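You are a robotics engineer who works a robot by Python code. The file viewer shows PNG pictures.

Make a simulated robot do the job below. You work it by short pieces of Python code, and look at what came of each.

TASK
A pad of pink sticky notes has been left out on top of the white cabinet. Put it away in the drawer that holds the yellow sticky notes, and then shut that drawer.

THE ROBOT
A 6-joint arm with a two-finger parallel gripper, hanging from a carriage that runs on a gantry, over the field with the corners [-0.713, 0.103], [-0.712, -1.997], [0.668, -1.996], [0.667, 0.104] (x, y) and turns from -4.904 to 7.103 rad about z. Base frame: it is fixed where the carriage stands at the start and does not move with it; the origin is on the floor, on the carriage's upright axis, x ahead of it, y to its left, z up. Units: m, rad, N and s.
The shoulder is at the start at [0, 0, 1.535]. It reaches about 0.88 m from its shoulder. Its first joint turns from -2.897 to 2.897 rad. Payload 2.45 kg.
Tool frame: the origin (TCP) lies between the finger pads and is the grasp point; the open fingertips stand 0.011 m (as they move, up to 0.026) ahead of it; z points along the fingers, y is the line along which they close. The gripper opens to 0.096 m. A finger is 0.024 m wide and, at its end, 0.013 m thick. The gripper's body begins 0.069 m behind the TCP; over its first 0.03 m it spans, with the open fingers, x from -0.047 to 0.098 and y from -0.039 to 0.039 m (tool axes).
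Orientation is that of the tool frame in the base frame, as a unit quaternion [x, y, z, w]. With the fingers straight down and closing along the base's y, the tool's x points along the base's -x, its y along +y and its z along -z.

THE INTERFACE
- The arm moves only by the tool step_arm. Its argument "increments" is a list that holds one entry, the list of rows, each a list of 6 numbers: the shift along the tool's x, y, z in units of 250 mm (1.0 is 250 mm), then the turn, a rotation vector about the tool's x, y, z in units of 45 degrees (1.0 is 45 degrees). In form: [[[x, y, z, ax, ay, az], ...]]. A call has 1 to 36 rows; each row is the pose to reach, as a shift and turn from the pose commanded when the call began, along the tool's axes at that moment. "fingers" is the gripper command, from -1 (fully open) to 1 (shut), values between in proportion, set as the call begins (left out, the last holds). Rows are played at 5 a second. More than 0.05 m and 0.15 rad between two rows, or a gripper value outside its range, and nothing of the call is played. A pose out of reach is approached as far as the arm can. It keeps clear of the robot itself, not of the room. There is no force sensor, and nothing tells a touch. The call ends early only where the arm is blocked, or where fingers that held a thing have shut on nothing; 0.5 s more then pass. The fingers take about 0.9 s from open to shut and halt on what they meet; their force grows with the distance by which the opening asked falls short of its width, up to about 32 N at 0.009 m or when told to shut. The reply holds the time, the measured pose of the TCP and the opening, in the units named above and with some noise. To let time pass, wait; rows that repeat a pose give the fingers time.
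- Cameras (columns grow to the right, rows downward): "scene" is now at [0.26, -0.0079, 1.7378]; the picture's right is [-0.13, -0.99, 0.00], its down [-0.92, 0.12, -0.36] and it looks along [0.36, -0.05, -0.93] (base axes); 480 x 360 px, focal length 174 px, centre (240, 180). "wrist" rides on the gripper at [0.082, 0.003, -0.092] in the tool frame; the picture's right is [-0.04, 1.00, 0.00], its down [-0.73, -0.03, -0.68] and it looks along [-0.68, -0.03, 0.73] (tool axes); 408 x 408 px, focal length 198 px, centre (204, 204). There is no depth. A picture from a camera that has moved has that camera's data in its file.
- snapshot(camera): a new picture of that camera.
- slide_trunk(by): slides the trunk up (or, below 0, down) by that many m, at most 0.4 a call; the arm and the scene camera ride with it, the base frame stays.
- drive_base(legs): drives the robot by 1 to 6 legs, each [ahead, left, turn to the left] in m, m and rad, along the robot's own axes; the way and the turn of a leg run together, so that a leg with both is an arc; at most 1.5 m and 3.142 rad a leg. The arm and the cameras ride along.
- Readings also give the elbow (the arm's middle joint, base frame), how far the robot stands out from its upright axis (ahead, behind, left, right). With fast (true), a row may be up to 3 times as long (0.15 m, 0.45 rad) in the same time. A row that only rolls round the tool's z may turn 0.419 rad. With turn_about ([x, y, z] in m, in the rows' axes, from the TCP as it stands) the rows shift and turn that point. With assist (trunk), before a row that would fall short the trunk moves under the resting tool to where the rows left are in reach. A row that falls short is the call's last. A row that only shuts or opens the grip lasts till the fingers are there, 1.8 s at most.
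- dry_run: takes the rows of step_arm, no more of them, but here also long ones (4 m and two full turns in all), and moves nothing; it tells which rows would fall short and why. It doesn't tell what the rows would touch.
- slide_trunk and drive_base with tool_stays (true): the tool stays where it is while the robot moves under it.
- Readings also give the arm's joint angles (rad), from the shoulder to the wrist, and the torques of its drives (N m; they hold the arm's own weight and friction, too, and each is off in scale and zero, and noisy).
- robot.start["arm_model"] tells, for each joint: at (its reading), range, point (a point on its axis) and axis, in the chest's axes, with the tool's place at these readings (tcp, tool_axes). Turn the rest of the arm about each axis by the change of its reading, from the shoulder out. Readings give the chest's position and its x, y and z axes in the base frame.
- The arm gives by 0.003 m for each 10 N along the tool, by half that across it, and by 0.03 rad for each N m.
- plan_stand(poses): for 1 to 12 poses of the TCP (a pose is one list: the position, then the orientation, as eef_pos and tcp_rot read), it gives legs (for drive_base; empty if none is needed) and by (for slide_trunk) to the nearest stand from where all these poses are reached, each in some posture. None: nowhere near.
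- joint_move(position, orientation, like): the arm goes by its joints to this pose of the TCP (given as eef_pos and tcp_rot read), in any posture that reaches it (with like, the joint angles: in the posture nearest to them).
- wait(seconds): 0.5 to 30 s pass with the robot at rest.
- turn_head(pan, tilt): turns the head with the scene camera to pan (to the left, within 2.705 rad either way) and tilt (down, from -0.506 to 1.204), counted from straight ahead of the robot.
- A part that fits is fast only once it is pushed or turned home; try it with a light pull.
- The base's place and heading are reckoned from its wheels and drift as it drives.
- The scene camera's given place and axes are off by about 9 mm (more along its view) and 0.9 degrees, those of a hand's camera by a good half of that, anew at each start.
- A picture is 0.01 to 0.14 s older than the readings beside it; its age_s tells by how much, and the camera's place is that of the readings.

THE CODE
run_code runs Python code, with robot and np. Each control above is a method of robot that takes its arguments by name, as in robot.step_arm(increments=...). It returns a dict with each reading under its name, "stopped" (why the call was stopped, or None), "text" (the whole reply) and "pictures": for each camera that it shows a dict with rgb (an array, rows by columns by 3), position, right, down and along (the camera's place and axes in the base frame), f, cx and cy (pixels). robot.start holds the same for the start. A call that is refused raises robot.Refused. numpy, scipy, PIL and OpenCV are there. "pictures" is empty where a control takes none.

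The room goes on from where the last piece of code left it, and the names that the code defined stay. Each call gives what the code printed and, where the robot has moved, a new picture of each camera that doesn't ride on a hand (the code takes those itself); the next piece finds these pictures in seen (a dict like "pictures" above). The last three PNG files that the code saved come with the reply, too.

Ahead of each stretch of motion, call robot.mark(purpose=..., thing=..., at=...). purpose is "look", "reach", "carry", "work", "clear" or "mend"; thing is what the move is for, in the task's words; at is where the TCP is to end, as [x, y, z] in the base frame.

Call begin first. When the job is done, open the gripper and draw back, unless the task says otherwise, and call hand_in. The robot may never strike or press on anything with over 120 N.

Request:
begin()

```text
The code runs in /workdir/runs/start0.
t: 0.0
eef_pos: [0.4504, -0.0852, 1.0924]
tcp_rot: [0.0, 1.0, 0.0, 0.0]
grip_width: 0.0959
joint angles: [0.188, 0.384, 0.0, 1.618, 0.0, -2.002, -0.188]
joint torques: [-0.85, 15.29, -0.16, 9.51, -0.05, 0.03, -0.06]
elbow: [0.1633, -0.0314, 1.2207]
trunk travel left (down, up): [-0.488, 0.114]
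robot x, y, heading: [-0.0014, -0.001, 0.001]
stands out: [0.497, 0.094, 0.109, 0.155]
chest position: [0.0002, 0.0007, 1.5349]
chest axes: [[1.0, 0.0, 0.0], [0.0, 1.0, 0.0], [0.0, 0.0, 1.0]]
head pan, tilt: [-0.131, 1.201]
at 0 s; pictures: scene
```

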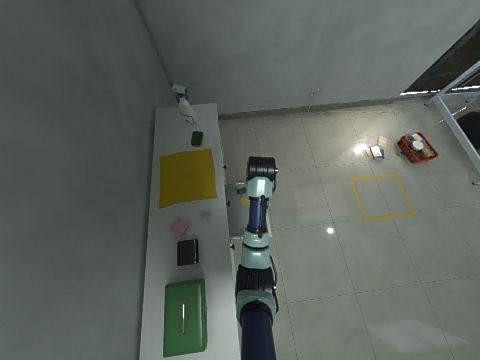

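```python
import numpy as np, cv2
from PIL import Image
print(robot.start.keys())
for k,v in robot.start.items():
    if k not in ('pictures','text'): print(k,v)
print(robot.start['text'])
s=robot.snapshot(camera='scene'); w=robot.snapshot(camera='wrist')
S0=s['pictures']['scene']; W0=w['pictures']['wrist']
print({k:v for k,v in S0.items() if k!='rgb'})
print({k:v for k,v in W0.items() if k!='rgb'})
def save(p,name,sc=3,box=None):
    im=Image.fromarray(np.asarray(p['rgb']).astype(np.uint8))
    if box: im=im.crop(box)
    im=im.resize((int(im.width*sc),int(im.height*sc)),Image.BICUBIC); im.save(name)
save(S0,'s0.png',3); save(S0,'s0c.png',6,(130,130,310,300)); save(W0,'w0.png',2.5)
```

```text
dict_keys(['stopped', 'text', 't', 'eef_pos', 'tcp_rot', 'grip_width', 'joint angles', 'joint torques', 'elbow', 'trunk travel left (down, up)', 'robot x, y, heading', 'stands out', 'chest position', 'chest axes', 'head pan, tilt', 'pictures', 'arm_model'])
stopped None
t 0.0
eef_pos [0.4504, -0.0852, 1.0924]
tcp_rot [0.0, 1.0, 0.0, 0.0]
grip_width 0.0959
joint angles [0.188, 0.384, 0.0, 1.618, 0.0, -2.002, -0.188]
joint torques [-0.85, 15.29, -0.16, 9.51, -0.05, 0.03, -0.06]
elbow [0.1633, -0.0314, 1.2207]
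trunk travel left (down, up) [-0.488, 0.114]
robot x, y, heading [-0.0014, -0.001, 0.001]
stands out [0.497, 0.094, 0.109, 0.155]
chest position [0.0002, 0.0007, 1.5349]
chest axes [[1.0, 0.0, 0.0], [0.0, 1.0, 0.0], [0.0, 0.0, 1.0]]
head pan, tilt [-0.131, 1.201]
arm_model {'at': [0.18815, 0.38362, 0.0, 1.61879, -0.00017, -2.00224, -0.18815], 'range': [[-2.86234, 2.86234], [-1.15192, 2.16421], [0.0, 0.0], [0.03491, 2.56563], [-2.86234, 2.86234], [-2.00713, 0.95993], [-3.00197, 3.00197]], 'point': [[0.0, 0.0, 0.1009], [0.0, 0.0, 0.0], [0.039, -0.0074, -0.0985], [0.1634, -0.0311, -0.3146], [0.2652, -0.0505, -0.307], [0.4496, -0.0856, -0.2206], [0.4496, -0.0856, -0.2906]], 'axis': [[0.0, 0.0, -1.0], [-0.1871, -0.9823, 0.0], [0.0, 0.0, 0.0], [-0.1871, -0.9823, 0.0], [0.8923, -0.1699, 0.4183], [-0.1871, -0.9823, 0.0001], [0.0, -0.0001, -1.0]], 'slides': [False, False, False, False, False, False, False], 'tcp': [0.4496, -0.0857, -0.4422], 'tool_axes': [[-1.0, 0.0001, 0.0], [0.0001, 1.0, -0.0001], [0.0, -0.0001, -1.0]]}
t: 0.0
eef_pos: [0.4504, -0.0852, 1.0924]
tcp_rot: [0.0, 1.0, 0.0, 0.0]
grip_width: 0.0959
joint angles: [0.188, 0.384, 0.0, 1.618, 0.0, -2.002, -0.188]
joint torques: [-0.85, 15.29, -0.16, 9.51, -0.05, 0.03, -0.06]
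elbow: [0.1633, -0.0314, 1.2207]
trunk travel left (down, up): [-0.488, 0.114]
robot x, y, heading: [-0.0014, -0.001, 0.001]
stands out: [0.497, 0.094, 0.109, 0.155]
chest position: [0.0002, 0.0007, 1.5349]
chest axes: [[1.0, 0.0, 0.0], [0.0, 1.0, 0.0], [0.0, 0.0, 1.0]]
head pan, tilt: [-0.131, 1.201]
{'position': array([ 0.26  , -0.0079,  1.7378]), 'right': array([-0.1306, -0.9914,  0.    ]), 'down': array([-0.9241,  0.1217, -0.3624]), 'along': array([ 0.3593, -0.0473, -0.932 ]), 'f': 173.9, 'cx': 240.0, 'cy': 180.0, 'age_s': 0.028}
{'position': array([ 0.368 , -0.0837,  1.1842]), 'right': array([4.050e-02, 9.992e-01, 4.000e-04]), 'down': array([ 0.7329, -0.03  ,  0.6797]), 'along': array([ 0.6792, -0.0272, -0.7335]), 'f': 198.1, 'cx': 204.0, 'cy': 204.0, 'age_s': 0.018}
at 0 s; pictures: s0.png, s0c.png, w0.png
```

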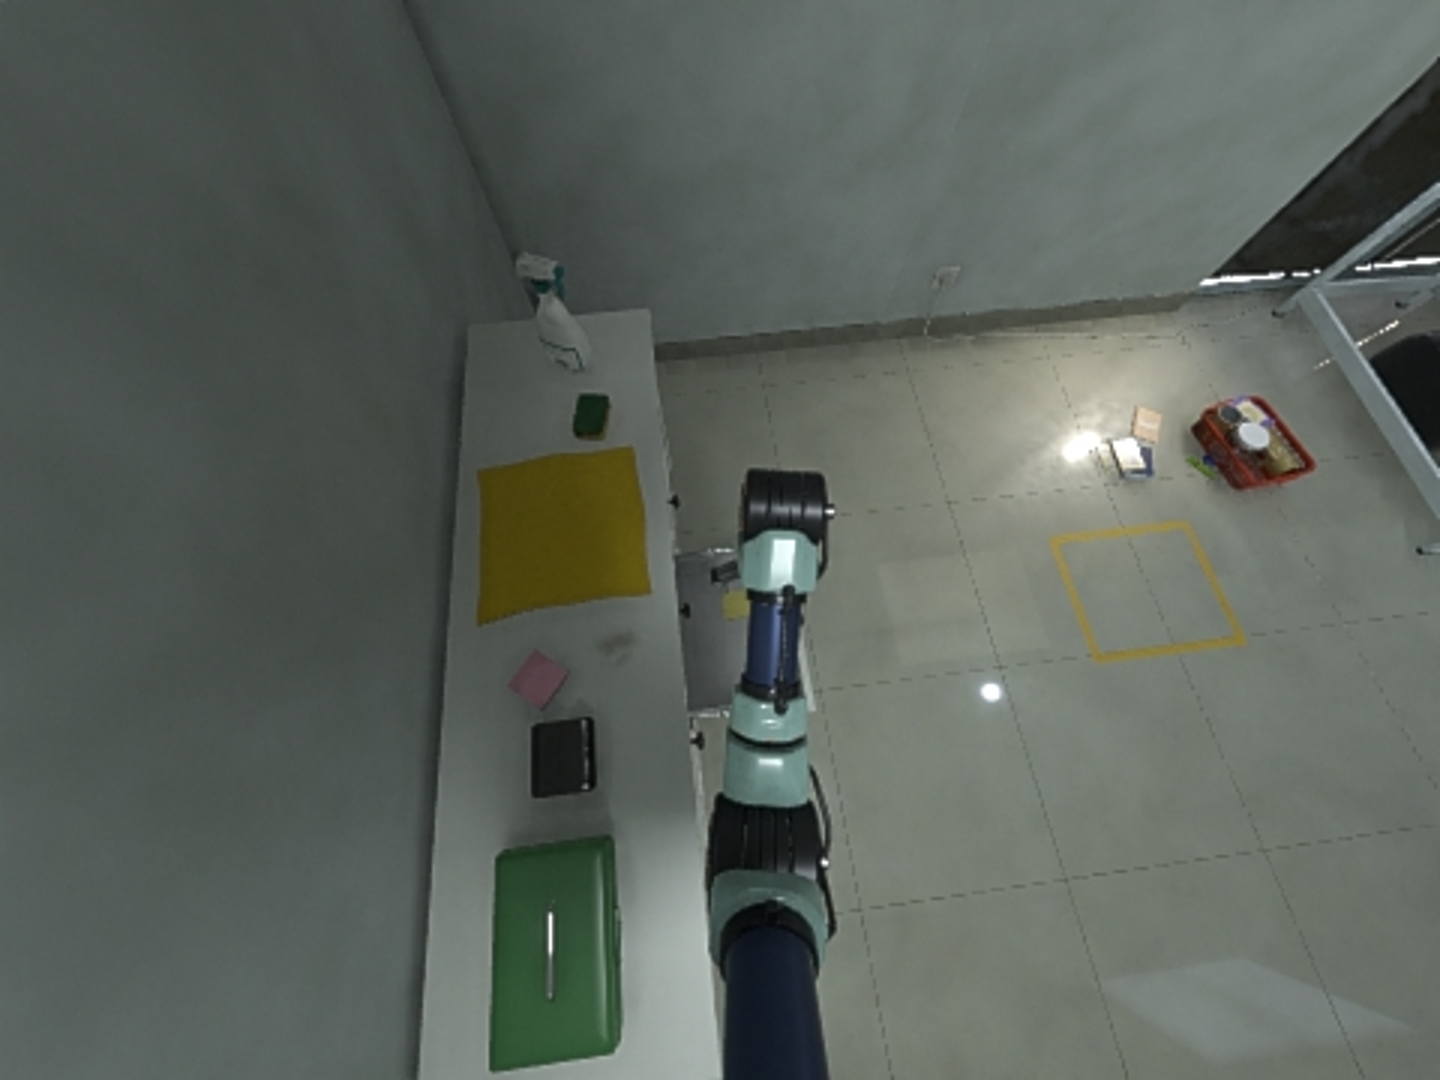

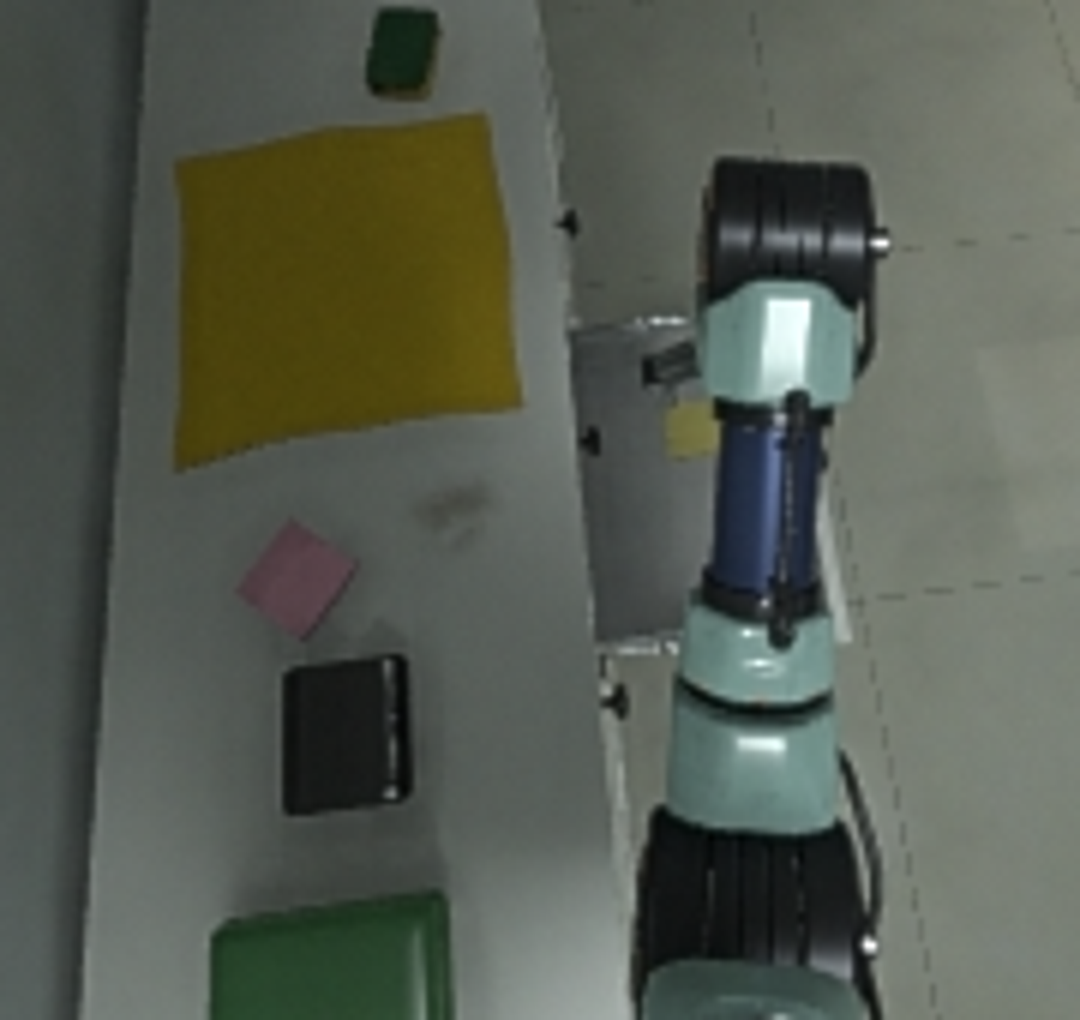

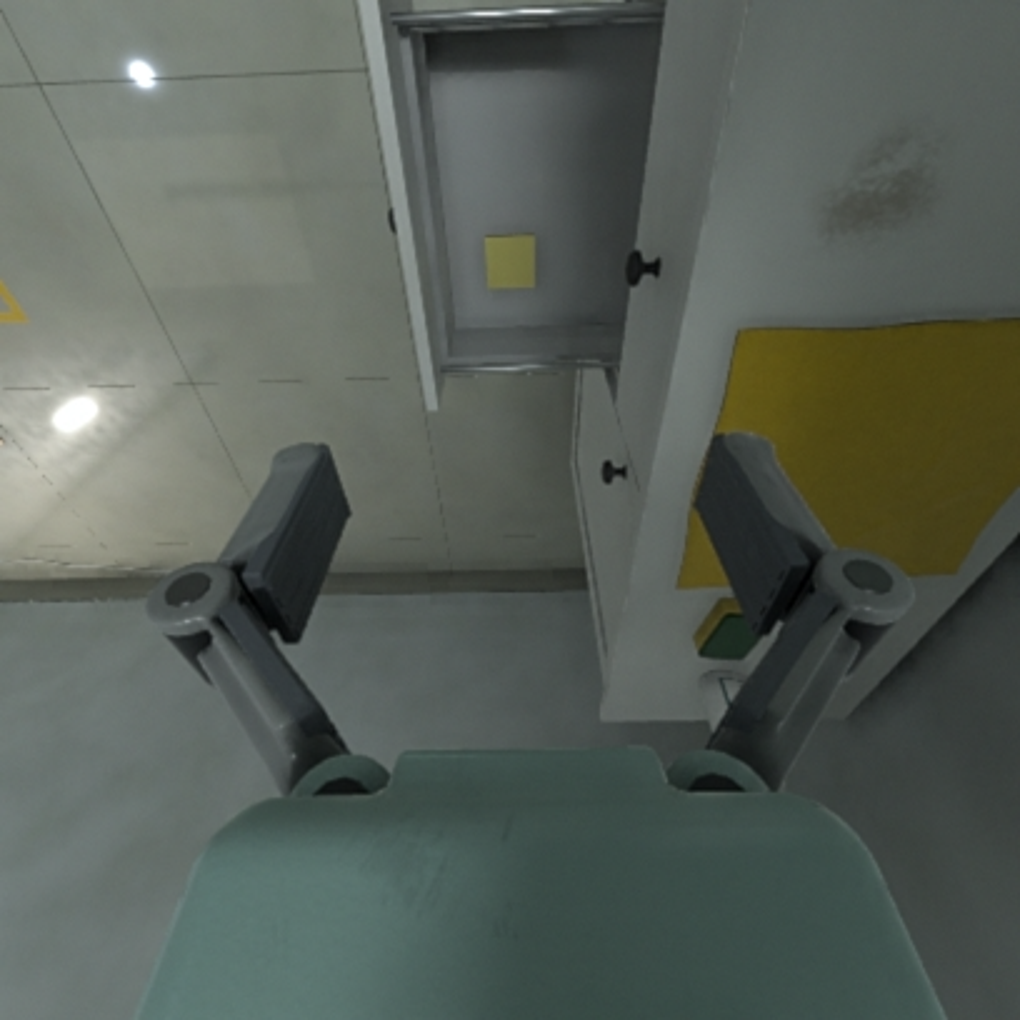

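```python
def ray(p,u,v):
    d=np.array(p['along'])+np.array(p['right'])*(u-p['cx'])/p['f']+np.array(p['down'])*(v-p['cy'])/p['f']
    return np.array(p['position'],float),d/np.linalg.norm(d)
def tri(*obs):
    A=np.zeros((3,3));b=np.zeros(3);rs=[]
    for p,u,v in obs:
        o,d=ray(p,u,v);M=np.eye(3)-np.outer(d,d);A+=M;b+=M@o;rs.append((o,M))
    x=np.linalg.solve(A,b)
    return x.round(4),[round(float(np.linalg.norm(M@(x-o))),4) for o,M in rs]
def onz(p,u,v,z):
    o,d=ray(p,u,v);return (o+d*(z-o[2])/d[2]).round(4)
def proj(p,X):
    d=np.array(X)-np.array(p['position']);z=d@np.array(p['along'])
    return np.array([p['cx']+p['f']*(d@np.array(p['right']))/z,p['cy']+p['f']*(d@np.array(p['down']))/z])
for n,a,b in [('cloth nf',(651,595),(738,329)),('cloth ff',(634,447),(677,588)),('cloth fb',(477,470),(957,574)),('cab ff',(650,309),(601,720)),('cab fb',(470,324),(846,720)),('knob mid',(688,610),(634,268)),('knob far',(676,501),(607,472)),('yel',(723,594),(535,288)),('yel2',(725,620),(535,235)),('stain',(617,643),(880,200))]:
    print(n,tri((S0,a[0]/3,a[1]/3),(W0,b[0]/2.5,b[1]/2.5)))
save(S0,'a.png',14,(160,205,210,270)); save(W0,'b.png',6,(130,0,300,180)); save(S0,'c.png',12,(215,170,285,255))
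```

```text
cloth nf (array([0.5271, 0.0832, 0.8163]), [0.002, 0.002])
cloth ff (array([0.8356, 0.0922, 0.8222]), [0.0005, 0.0005])
cloth fb (array([0.8237, 0.4052, 0.8218]), [0.0005, 0.0005])
cab ff (array([1.2003, 0.0332, 0.8135]), [0.0031, 0.0031])
cab fb (array([1.2015, 0.4362, 0.8208]), [0.0024, 0.0024])
knob mid (array([0.5168, 0.0234, 0.7042]), [0.0004, 0.0004])
knob far (array([0.7721, 0.0247, 0.6819]), [0.001, 0.001])
yel (array([ 0.5891, -0.0594,  0.5292]), [0.0018, 0.0018])
yel2 (array([ 0.5378, -0.0575,  0.4837]), [0.0032, 0.0032])
stain (array([0.4468, 0.1504, 0.8166]), [0.0007, 0.0007])
at 0 s; pictures: a.png, b.png, c.png
```

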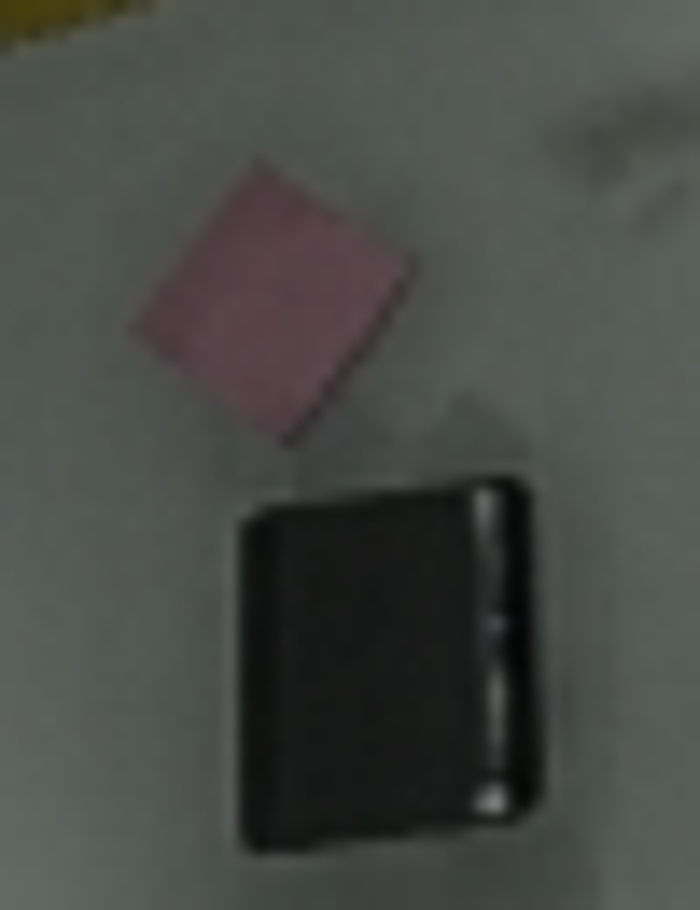

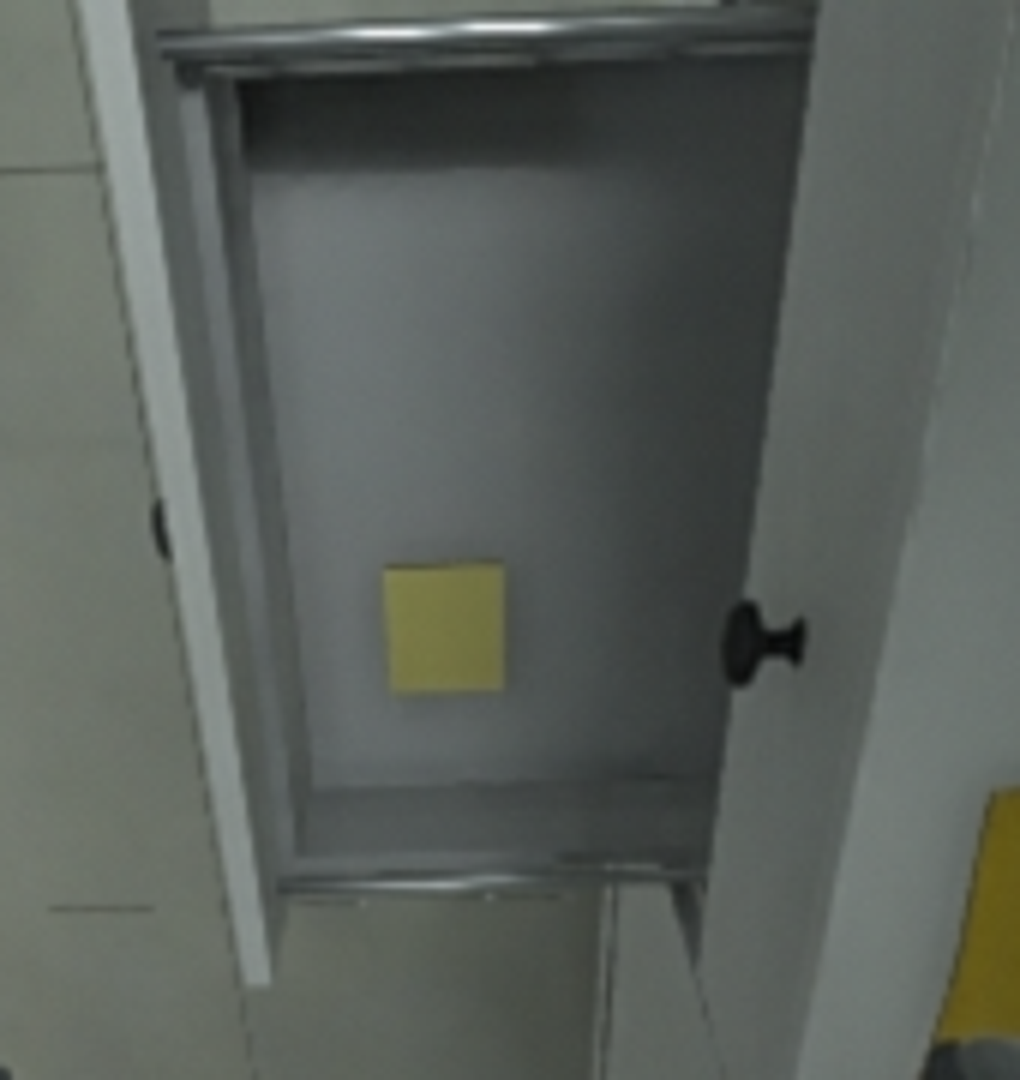

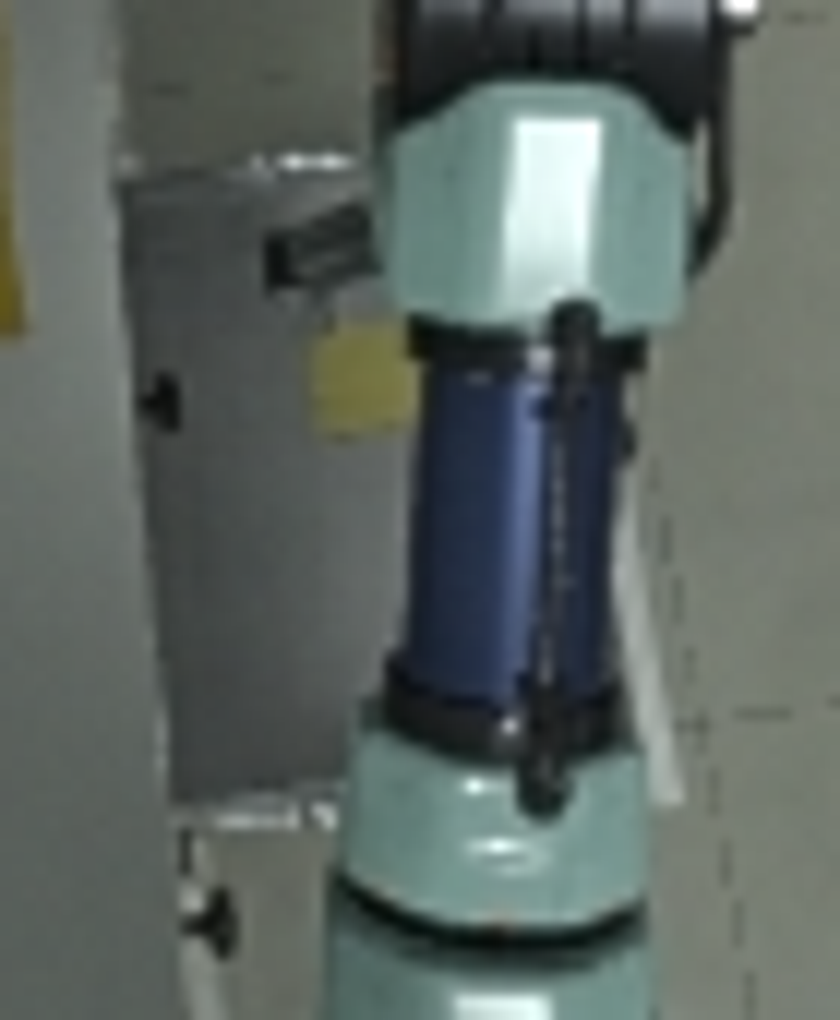

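```python
pc=[(258,153),(421,261),(286,449),(126,327)]
P=np.array([onz(S0,160+u/14,205+v/14,0.828) for u,v in pc]);print(P,P.mean(0))
for i in range(4):
    e=P[(i+1)%4]-P[i];print(np.linalg.norm(e),np.degrees(np.arctan2(e[1],e[0])))
print('wallet',[onz(S0,160+u/14,205+v/14,0.835) for u,v in [(240,510),(530,475),(545,820),(240,858)]])
for z in (0.35,0.4,0.45,0.5):
    Y=np.array([onz(W0,130+u/6,v/6,z) for u,v in [(384,568),(504,563),(503,690),(391,694)]]);print(z,Y.mean(0),[np.linalg.norm(Y[(i+1)%4]-Y[i]).round(4) for i in range(4)],[proj(S0,y).round(1) for y in Y])
print(215+313/12,170+330/12,215+317/12,170+438/12)
for z in (0.5,0.55,0.6,0.65):
    print(z,'front top far',onz(W0,130+258/6,985/6,z),'front top near(w)',onz(W0,130+105/6,0,z),'near (s)',onz(S0,215+672/12,170+803/12,z),'rails',onz(W0,130+500/6,30/6,z),onz(S0,215+260/12,170+820/12,z),onz(W0,130+500/6,882/6,z),onz(S0,215+300/12,170+160/12,z))
print('cab front edge',[onz(S0,u/3,v/3,0.82) for u,v in [(650,309),(676,560),(700,830),(720,1070)]])
print('cab back edge',[onz(S0,u/3,v/3,0.82) for u,v in [(470,324),(420,1070)]])
```

```text
[[0.4539 0.2893 0.828 ]
 [0.4066 0.2304 0.828 ]
 [0.3472 0.2797 0.828 ]
 [0.3971 0.3368 0.828 ]] [0.4012  0.28405 0.828  ]
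0.07554137938904744 -128.7664159490533
0.07719358781660561 140.30846912107444
0.075831523787934 48.84961370798169
0.07404383836620033 -39.90464721608576
wallet [array([0.3282, 0.2936, 0.835 ]), array([0.3266, 0.1925, 0.835 ]), array([0.216 , 0.1923, 0.835 ]), array([0.2178, 0.2937, 0.835 ])]
0.35 [ 0.611825 -0.09225   0.35    ] [np.float64(0.076), np.float64(0.0772), np.float64(0.0758), np.float64(0.0769)] [array([249.8, 204.5]), array([240.6, 205.7]), array([239.5, 196.5]), array([248.6, 195.4])]
0.4 [ 0.597225 -0.091725  0.4     ] [np.float64(0.0714), np.float64(0.0726), np.float64(0.0713), np.float64(0.0723)] [array([250.1, 204.6]), array([241. , 205.7]), array([239.9, 196.8]), array([248.8, 195.7])]
0.45 [ 0.5826 -0.0912  0.45  ] [np.float64(0.0669), np.float64(0.0679), np.float64(0.0667), np.float64(0.0677)] [array([250.3, 204.7]), array([241.5, 205.8]), array([240.4, 197.1]), array([249.1, 196.1])]
0.5 [ 0.568  -0.0907  0.5   ] [np.float64(0.0623), np.float64(0.0633), np.float64(0.0621), np.float64(0.0631)] [array([250.6, 204.8]), array([242. , 205.9]), array([241. , 197.4]), array([249.4, 196.4])]
241.08333333333334 197.5 241.41666666666666 206.5
0.5 front top far [ 0.7812 -0.2233  0.5   ] front top near(w) [ 0.3264 -0.218   0.5   ] near (s) [ 0.2995 -0.2249  0.5   ] rails [ 0.3414 -0.0595  0.5   ] [0.3209 0.0068 0.5   ] [ 0.7143 -0.0627  0.5   ] [ 0.7103 -0.0672  0.5   ]
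0.55 front top far [ 0.751  -0.2131  0.55  ] front top near(w) [ 0.3295 -0.2081  0.55  ] near (s) [ 0.2979 -0.2162  0.55  ] rails [ 0.3433 -0.0613  0.55  ] [0.3184 0.0062 0.55  ] [ 0.689  -0.0642  0.55  ] [ 0.6921 -0.0648  0.55  ]
0.6 front top far [ 0.7208 -0.2029  0.6   ] front top near(w) [ 0.3325 -0.1983  0.6   ] near (s) [ 0.2964 -0.2074  0.6   ] rails [ 0.3453 -0.0631  0.6   ] [0.316  0.0056 0.6   ] [ 0.6637 -0.0658  0.6   ] [ 0.6739 -0.0624  0.6   ]
0.65 front top far [ 0.6906 -0.1927  0.65  ] front top near(w) [ 0.3356 -0.1885  0.65  ] near (s) [ 0.2948 -0.1986  0.65  ] rails [ 0.3472 -0.0648  0.65  ] [0.3135 0.005  0.65  ] [ 0.6384 -0.0673  0.65  ] [ 0.6557 -0.06    0.65  ]
cab front edge [array([1.195, 0.03 , 0.82 ]), array([0.5849, 0.0319, 0.82  ]), array([0.139 , 0.0394, 0.82  ]), array([-0.1491,  0.046 ,  0.82  ])]
cab back edge [array([1.2042, 0.4351, 0.82  ]), array([-0.0961,  0.4484,  0.82  ])]
at 0 s; pictures: none, as the robot has not moved
```

```python
from scipy.spatial.transform import Rotation as Rot, Slerp
from scipy.optimize import least_squares
AM=robot.start['arm_model']
q0=np.array(AM['at']);PT=np.array(AM['point']);AX=np.array(AM['axis']);RG=np.array(AM['range'])
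def fk(q):
    R=np.eye(3);t=np.zeros(3);pts=[]
    for i in range(7):
        pts.append(R@PT[i]+t)
        if i==2: continue
        Ri=Rot.from_rotvec(AX[i]/np.linalg.norm(AX[i])*(q[i]-q0[i])).as_matrix()
        t=R@(PT[i]-Ri@PT[i])+t;R=R@Ri
    return R@np.array(AM['tcp'])+t,R@np.array(AM['tool_axes']).T,np.array(pts)
idx=[0,1,3,4,5,6]
def Rz(a): return Rot.from_euler('z',a,degrees=True)
RD=Rot.from_quat([0,1,0,0])
def ik(p,R,chest,hd,qi=q0):
    H=Rz(hd).as_matrix();pl=H.T@(np.array(p)-chest);Rl=H.T@R.as_matrix()
    def f(x):
        q=np.zeros(7);q[idx]=x;a,b,_=fk(q)
        return np.r_[a-pl,0.2*Rot.from_matrix(b.T@Rl).as_rotvec()]
    r=least_squares(f,np.clip(np.array(qi)[idx],RG[idx,0]+1e-4,RG[idx,1]-1e-4),bounds=(RG[idx,0],RG[idx,1]))
    q=np.zeros(7);q[idx]=r.x
    return q,np.linalg.norm(r.fun),(H@fk(q)[2].T).T+chest
def Rx(a): return Rot.from_euler('x',a,degrees=True)
bx,by,hd=0.22,-0.17,77
q=q0
for n,p,R,zs in [('hover',(0.401,0.284,0.92),Rz(50)*RD,1.385),('grasp',(0.401,0.284,0.835),Rz(50)*RD,1.385),('lift',(0.42,0.2,0.89),Rz(40)*RD,1.385),('edge',(0.45,0.03,0.88),Rz(20)*RD,1.385),('over',(0.48,-0.09,0.85),RD,1.385),('over2',(0.48,-0.09,0.72),RD,1.385),('place',(0.48,-0.09,0.37),RD,1.12),('out',(0.48,-0.12,0.66),Rx(20)*RD,1.12),('out',(0.48,-0.25,0.64),Rx(40)*RD,1.12),('push0',(0.5,-0.29,0.53),Rx(60)*RD,1.12),('push.5',(0.5,-0.12,0.53),Rx(60)*RD,1.12),('push1',(0.5,0.02,0.53),Rx(60)*RD,1.12)]:
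    q,e,pts=ik(p,R,np.array([bx,by,zs]),hd,q);print(n,q.round(2),round(e,4),'elbow',pts[3].round(3),'wrist',pts[5].round(3))
```

```text
hover [ 0.15  0.45  0.    1.43 -0.   -1.88  0.32] 0.0 elbow [0.29  0.005 1.083] wrist [0.401 0.284 1.142]
grasp [ 0.15  0.44  0.    1.17 -0.   -1.61  0.32] 0.0 elbow [2.88e-01 1.00e-03 1.08e+00] wrist [0.401 0.284 1.057]
lift [ 0.27  0.24  0.    1.65 -0.   -1.89  0.38] 0.0 elbow [ 0.277 -0.064  1.05 ] wrist [0.42  0.2   1.112]
edge [ 0.63 -0.08  0.    2.01 -0.   -1.93  0.37] 0.0 elbow [ 0.226 -0.165  1.029] wrist [0.45  0.03  1.102]
over [ 1.05 -0.19  0.    2.02 -0.   -1.82  0.3 ] 0.0 elbow [ 0.19  -0.179  1.031] wrist [ 0.48  -0.09   1.072]
over2 [ 1.05 -0.16  0.    1.56 -0.   -1.4   0.3 ] 0.0 elbow [ 0.2   -0.176  1.03 ] wrist [ 0.48  -0.09   0.942]
place [ 1.05 -0.05  0.    1.14 -0.   -1.09  0.3 ] 0.0 elbow [ 0.239 -0.164  0.765] wrist [ 0.48  -0.09   0.592]
out [ 1.44 -0.19  0.    2.22  0.39 -2.01  0.07] 0.0048 elbow [ 0.188 -0.167  0.766] wrist [ 0.475 -0.195  0.866]
out [ 2.04 -0.09  0.    1.89  0.65 -2.01 -0.42] 0.0433 elbow [ 0.222 -0.172  0.764] wrist [ 0.456 -0.367  0.795]
push0 [ 2.18  0.36  0.    0.78  0.67 -1.96 -0.86] 0.0 elbow [ 0.326 -0.288  0.801] wrist [ 0.5   -0.482  0.641]
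push.5 [ 1.81 -0.01  0.    1.28  0.92 -1.8  -0.51] 0.0 elbow [ 0.251 -0.186  0.766] wrist [ 0.5   -0.312  0.641]
push1 [ 1.35 -0.1   0.    1.38  1.06 -1.43 -0.26] 0.0 elbow [ 0.22  -0.17   0.764] wrist [ 0.5   -0.172  0.641]
at 0 s; pictures: none, as the robot has not moved
```

```python
def show(r):
    print({k:r.get(k) for k in ('stopped','t','eef_pos','tcp_rot','grip_width','joint angles','joint torques','elbow','robot x, y, heading','chest position')})
robot.mark(purpose='reach',thing='pad of pink sticky notes',at=[0.401,0.284,0.835])
th=np.radians(77);v=(th/2)/np.sin(th/2)*Rz(-38.5).apply([0.221,-0.169,0])
r=robot.drive_base(legs=[[float(v[0]),float(v[1]),float(th)]]);show(r);print(r['text'])
def snap():
    return robot.snapshot(camera='scene')['pictures']['scene'],robot.snapshot(camera='wrist')['pictures']['wrist']
S1,W1=snap();save(S1,'s.png',3);save(W1,'w.png',2.5)
```

```text
{'stopped': None, 't': 3.6, 'eef_pos': [0.4087, 0.248, 1.0921], 'tcp_rot': [-0.619, 0.785, -0.001, 0.0], 'grip_width': 0.0959, 'joint angles': [0.188, 0.384, 0.0, 1.618, 0.0, -2.002, -0.188], 'joint torques': [-0.52, 15.39, -0.26, 9.47, 0.01, -0.04, -0.07], 'elbow': [0.2885, -0.0166, 1.2221], 'robot x, y, heading': [0.2246, -0.1666, 1.338], 'chest position': [0.2225, -0.1699, 1.5336]}
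t: 3.6
eef_pos: [0.4087, 0.248, 1.0921]
tcp_rot: [-0.619, 0.785, -0.001, 0.0]
grip_width: 0.0959
joint angles: [0.188, 0.384, 0.0, 1.618, 0.0, -2.002, -0.188]
joint torques: [-0.52, 15.39, -0.26, 9.47, 0.01, -0.04, -0.07]
elbow: [0.2885, -0.0166, 1.2221]
trunk travel left (down, up): [-0.488, 0.114]
robot x, y, heading: [0.2246, -0.1666, 1.338]
stands out: [0.497, 0.094, 0.109, 0.155]
chest position: [0.2225, -0.1699, 1.5336]
chest axes: [[0.2319, 0.9727, 0.0001], [-0.9727, 0.2319, 0.0001], [0.0, -0.0001, 1.0]]
head pan, tilt: [-0.131, 1.201]
cut short: leg 1
at 4 s; pictures: scene, s.png, w.png
```

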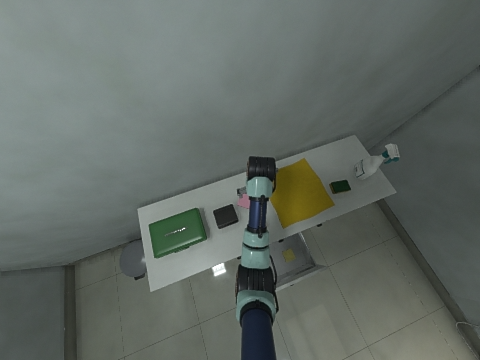

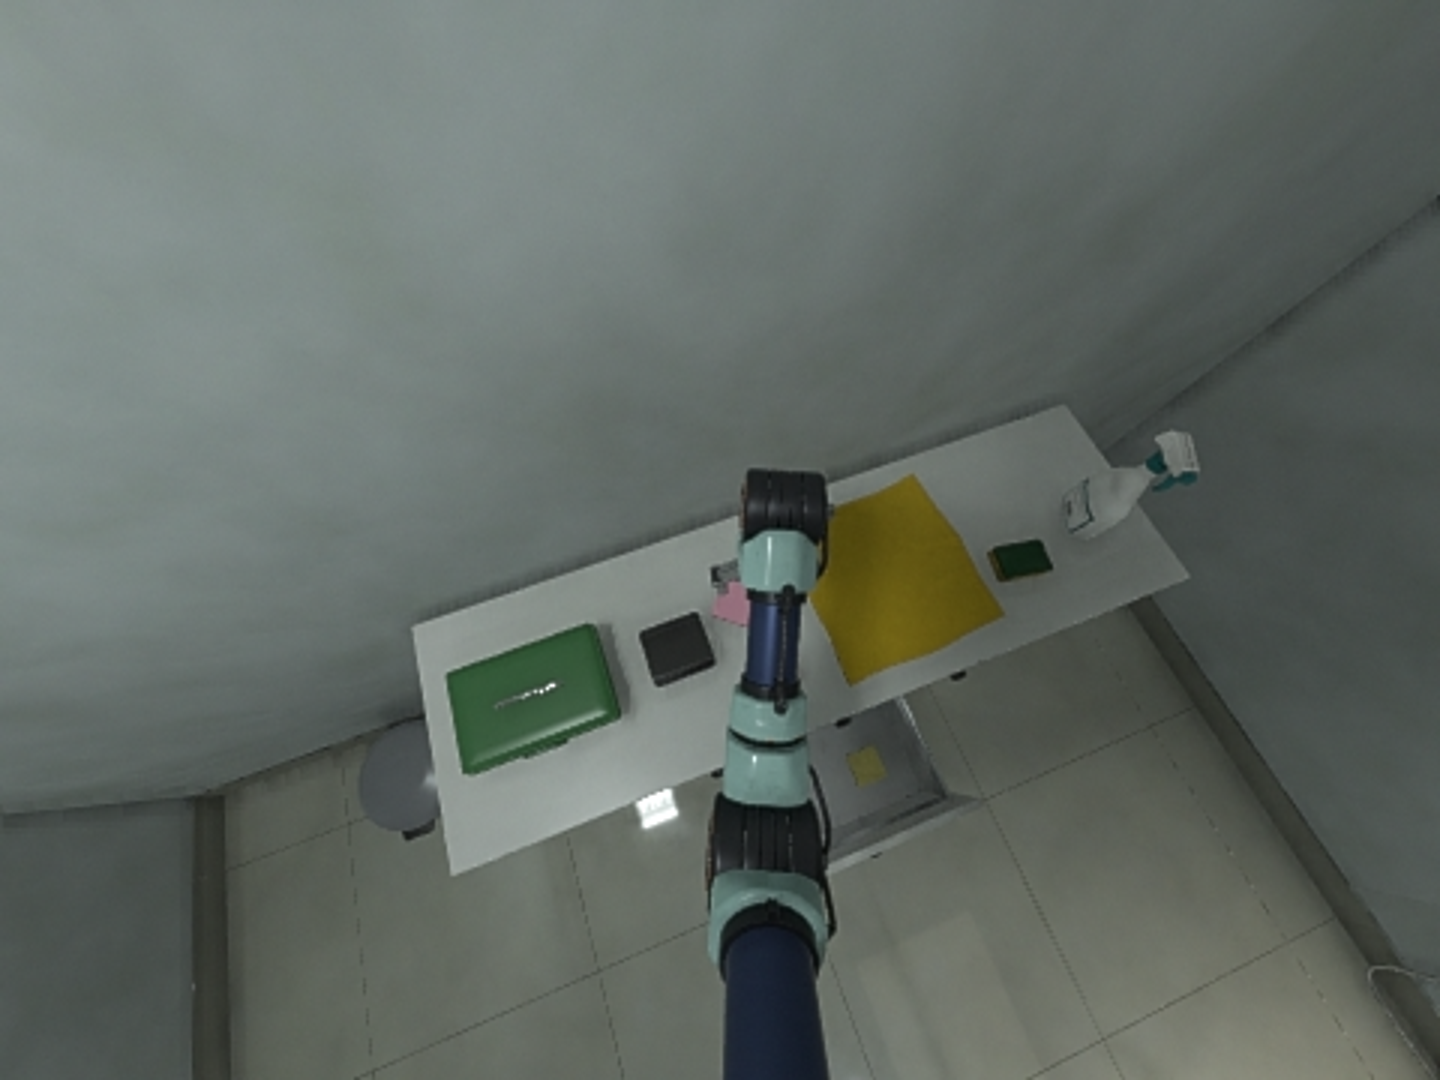

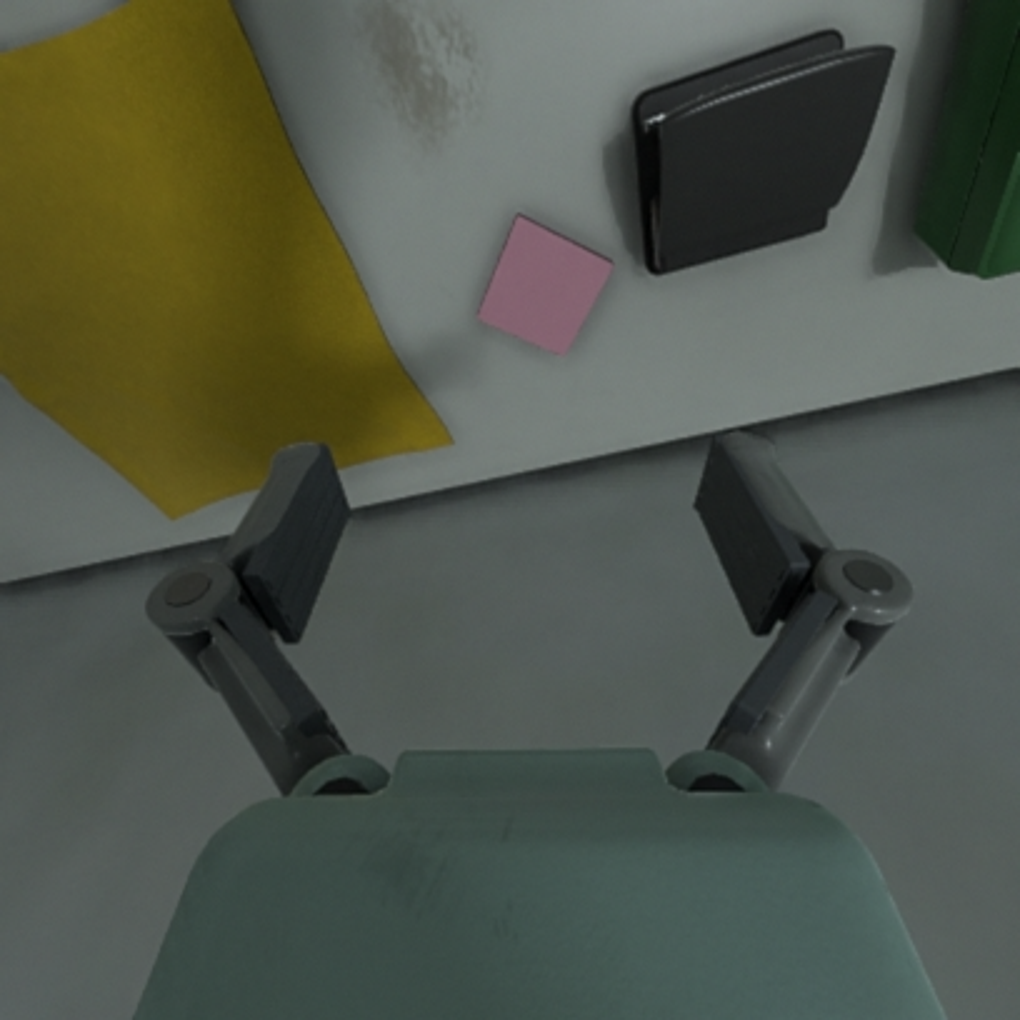

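```python
from scipy.ndimage import map_coordinates
def quad(p,init,chan):
    im=np.asarray(p['rgb']).astype(float);F=chan(im);C=np.array(init,float)
    for it in range(2):
        L=[];c=C.mean(0)
        for i in range(4):
            a,b=C[i],C[(i+1)%4];t=(b-a)/np.linalg.norm(b-a);n=np.array([t[1],-t[0]])
            if n@(a-c)<0:n=-n
            pts=[]
            for s in np.linspace(.15,.85,25):
                o=a+(b-a)*s;ss=np.linspace(-3,3,61);xy=o+ss[:,None]*n
                f=map_coordinates(F,[xy[:,1]-.5,xy[:,0]-.5],order=1);g=np.clip(-np.gradient(f),0,None)**2
                pts.append(o+n*(g@ss)/g.sum())
            pts=np.array(pts);m=pts.mean(0);nn=np.linalg.svd(pts-m)[2][1];L.append((nn,nn@m))
        C=np.array([np.linalg.solve([L[i-1][0],L[i][0]],[L[i-1][1],L[i][1]]) for i in range(4)])
    return C
pink=lambda im:im[...,0]-im[...,1]
yel=lambda im:(im[...,0]+im[...,1])/2-im[...,2]
def sq(p,C,z):
    P=np.array([onz(p,u,v,z) for u,v in C]);E=np.roll(P,-1,0)-P
    print(z,P.mean(0).round(4),np.linalg.norm(E,axis=1).round(4),(np.degrees(np.arctan2(E[:,1],E[:,0]))%90).round(1));return P
C1=quad(W1,np.array([(518,215),(614,264),(563,356),(478,317)])/2.5,pink);print(C1)
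for z in (0.82,0.828,0.836): sq(W1,C1,z)
print('punch',tri((W1,655/2.5,122/2.5),(S0,160+487/14,205+495/14)),tri((W1,890/2.5,50/2.5),(S0,160+490/14,205+805/14)))
print('cloth nb',tri((W1,454/2.5,443/2.5),(S0,477/3,626/3)),'fb',tri((W1,173/2.5,520/2.5),(S1,914/3,474/3)),tri((W1,173/2.5,520/2.5),(W0,957/2.5,574/2.5)))
print('yel',tri((S1,867/3,766/3),(W0,204,105)))
print('front top far',tri((S1,982/3,802/3),(W0,130+258/6,985/6)))
print('cab corners',[onz(S1,u/3,v/3,0.82) for u,v in [(412,627),(451,876),(1190,576),(1064,404)]])
save(W1,'a.png',8,(175,60,295,160));save(S1,'b.png',12,(260,215,340,300))
```

```text
[[206.97468752  85.54753206]
 [246.26762353 105.45358189]
 [225.74494734 143.03717063]
 [190.19609681 127.42426092]]
0.82 [0.3982 0.2947 0.82  ] [0.0743 0.0749 0.0746 0.0745] [50.5 50.5 50.2 50.3]
0.828 [0.3979 0.292  0.828 ] [0.0726 0.0733 0.073  0.0729] [50.5 50.5 50.1 50.2]
0.836 [0.3976 0.2891 0.836 ] [0.071  0.0716 0.0714 0.0712] [50.5 50.6 50.2 50.3]
punch (array([0.3198, 0.2109, 0.842 ]), [0.0049, 0.0049]) (array([0.2236, 0.2061, 0.8804]), [0.0066, 0.0066])
cloth nb (array([0.4982, 0.3831, 0.8465]), [0.0025, 0.0025]) fb (array([0.8316, 0.4171, 0.8075]), [0.0047, 0.0047]) (array([0.8382, 0.4245, 0.8051]), [0.0038, 0.0038])
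yel (array([ 0.5983, -0.0919,  0.389 ]), [0.0017, 0.0017])
front top far (array([ 0.7443, -0.2114,  0.5615]), [0.0007, 0.0007])
cab corners [array([-0.1527,  0.4549,  0.82  ]), array([-0.1571,  0.0512,  0.82  ]), array([1.198, 0.04 , 0.82 ]), array([1.2008, 0.4431, 0.82  ])]
at 4 s; pictures: a.png, b.png
```

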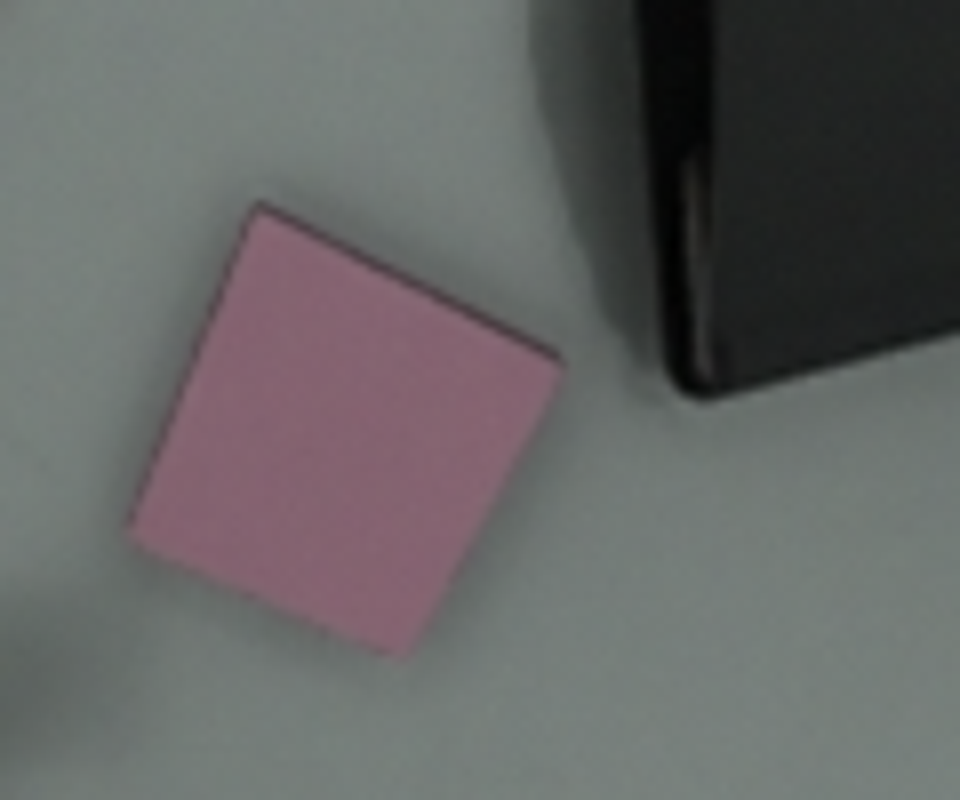

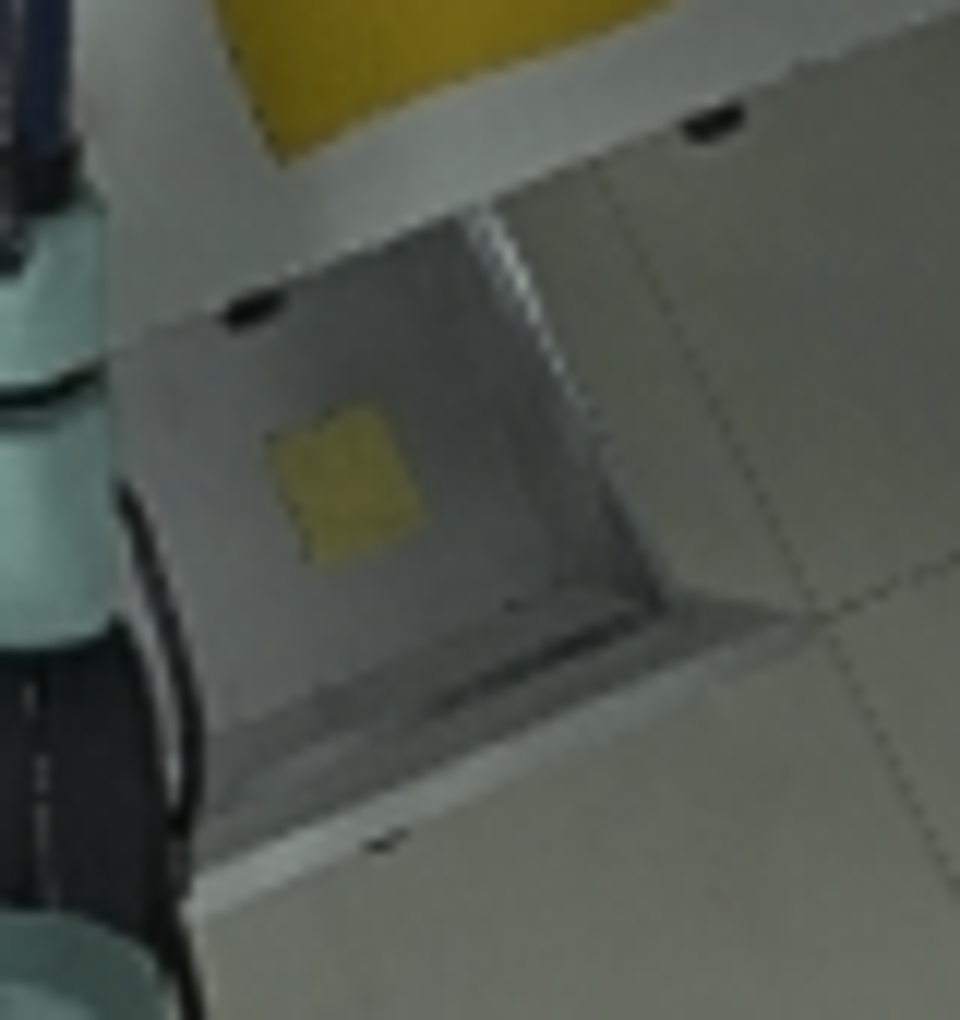

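```python
robot.mark(purpose='reach',thing='pad of pink sticky notes',at=[0.398,0.295,0.825])
r=robot.slide_trunk(by=-0.15);show(r)
S2,W2=snap();save(S2,'s.png',3);save(W2,'w.png',2.5)
print({k:v for k,v in W1.items() if k!='rgb'});print({k:v for k,v in W2.items() if k!='rgb'})
```

```text
{'stopped': None, 't': 6.0, 'eef_pos': [0.4096, 0.2479, 0.9444], 'tcp_rot': [-0.619, 0.785, -0.001, 0.0], 'grip_width': 0.0959, 'joint angles': [0.188, 0.384, 0.0, 1.621, 0.0, -2.004, -0.188], 'joint torques': [-0.93, 15.02, -0.5, 9.34, 0.03, 0.13, -0.02], 'elbow': [0.2906, -0.0185, 1.0701], 'robot x, y, heading': [0.2246, -0.1667, 1.338], 'chest position': [0.2208, -0.1707, 1.3851]}
{'position': array([0.3863, 0.1672, 1.1855]), 'right': array([-0.9629,  0.2701, -0.0016]), 'down': array([0.1973, 0.7073, 0.6788]), 'along': array([ 0.1845,  0.6532, -0.7343]), 'f': 198.1, 'cx': 204.0, 'cy': 204.0, 'age_s': 0.018}
{'position': array([0.3853, 0.168 , 1.0353]), 'right': array([-9.632e-01,  2.689e-01, -7.000e-04]), 'down': array([0.197 , 0.7072, 0.6791]), 'along': array([ 0.1831,  0.6539, -0.7341]), 'f': 198.1, 'cx': 204.0, 'cy': 204.0, 'age_s': 0.018}
at 6 s; pictures: scene, s.png, w.png
```

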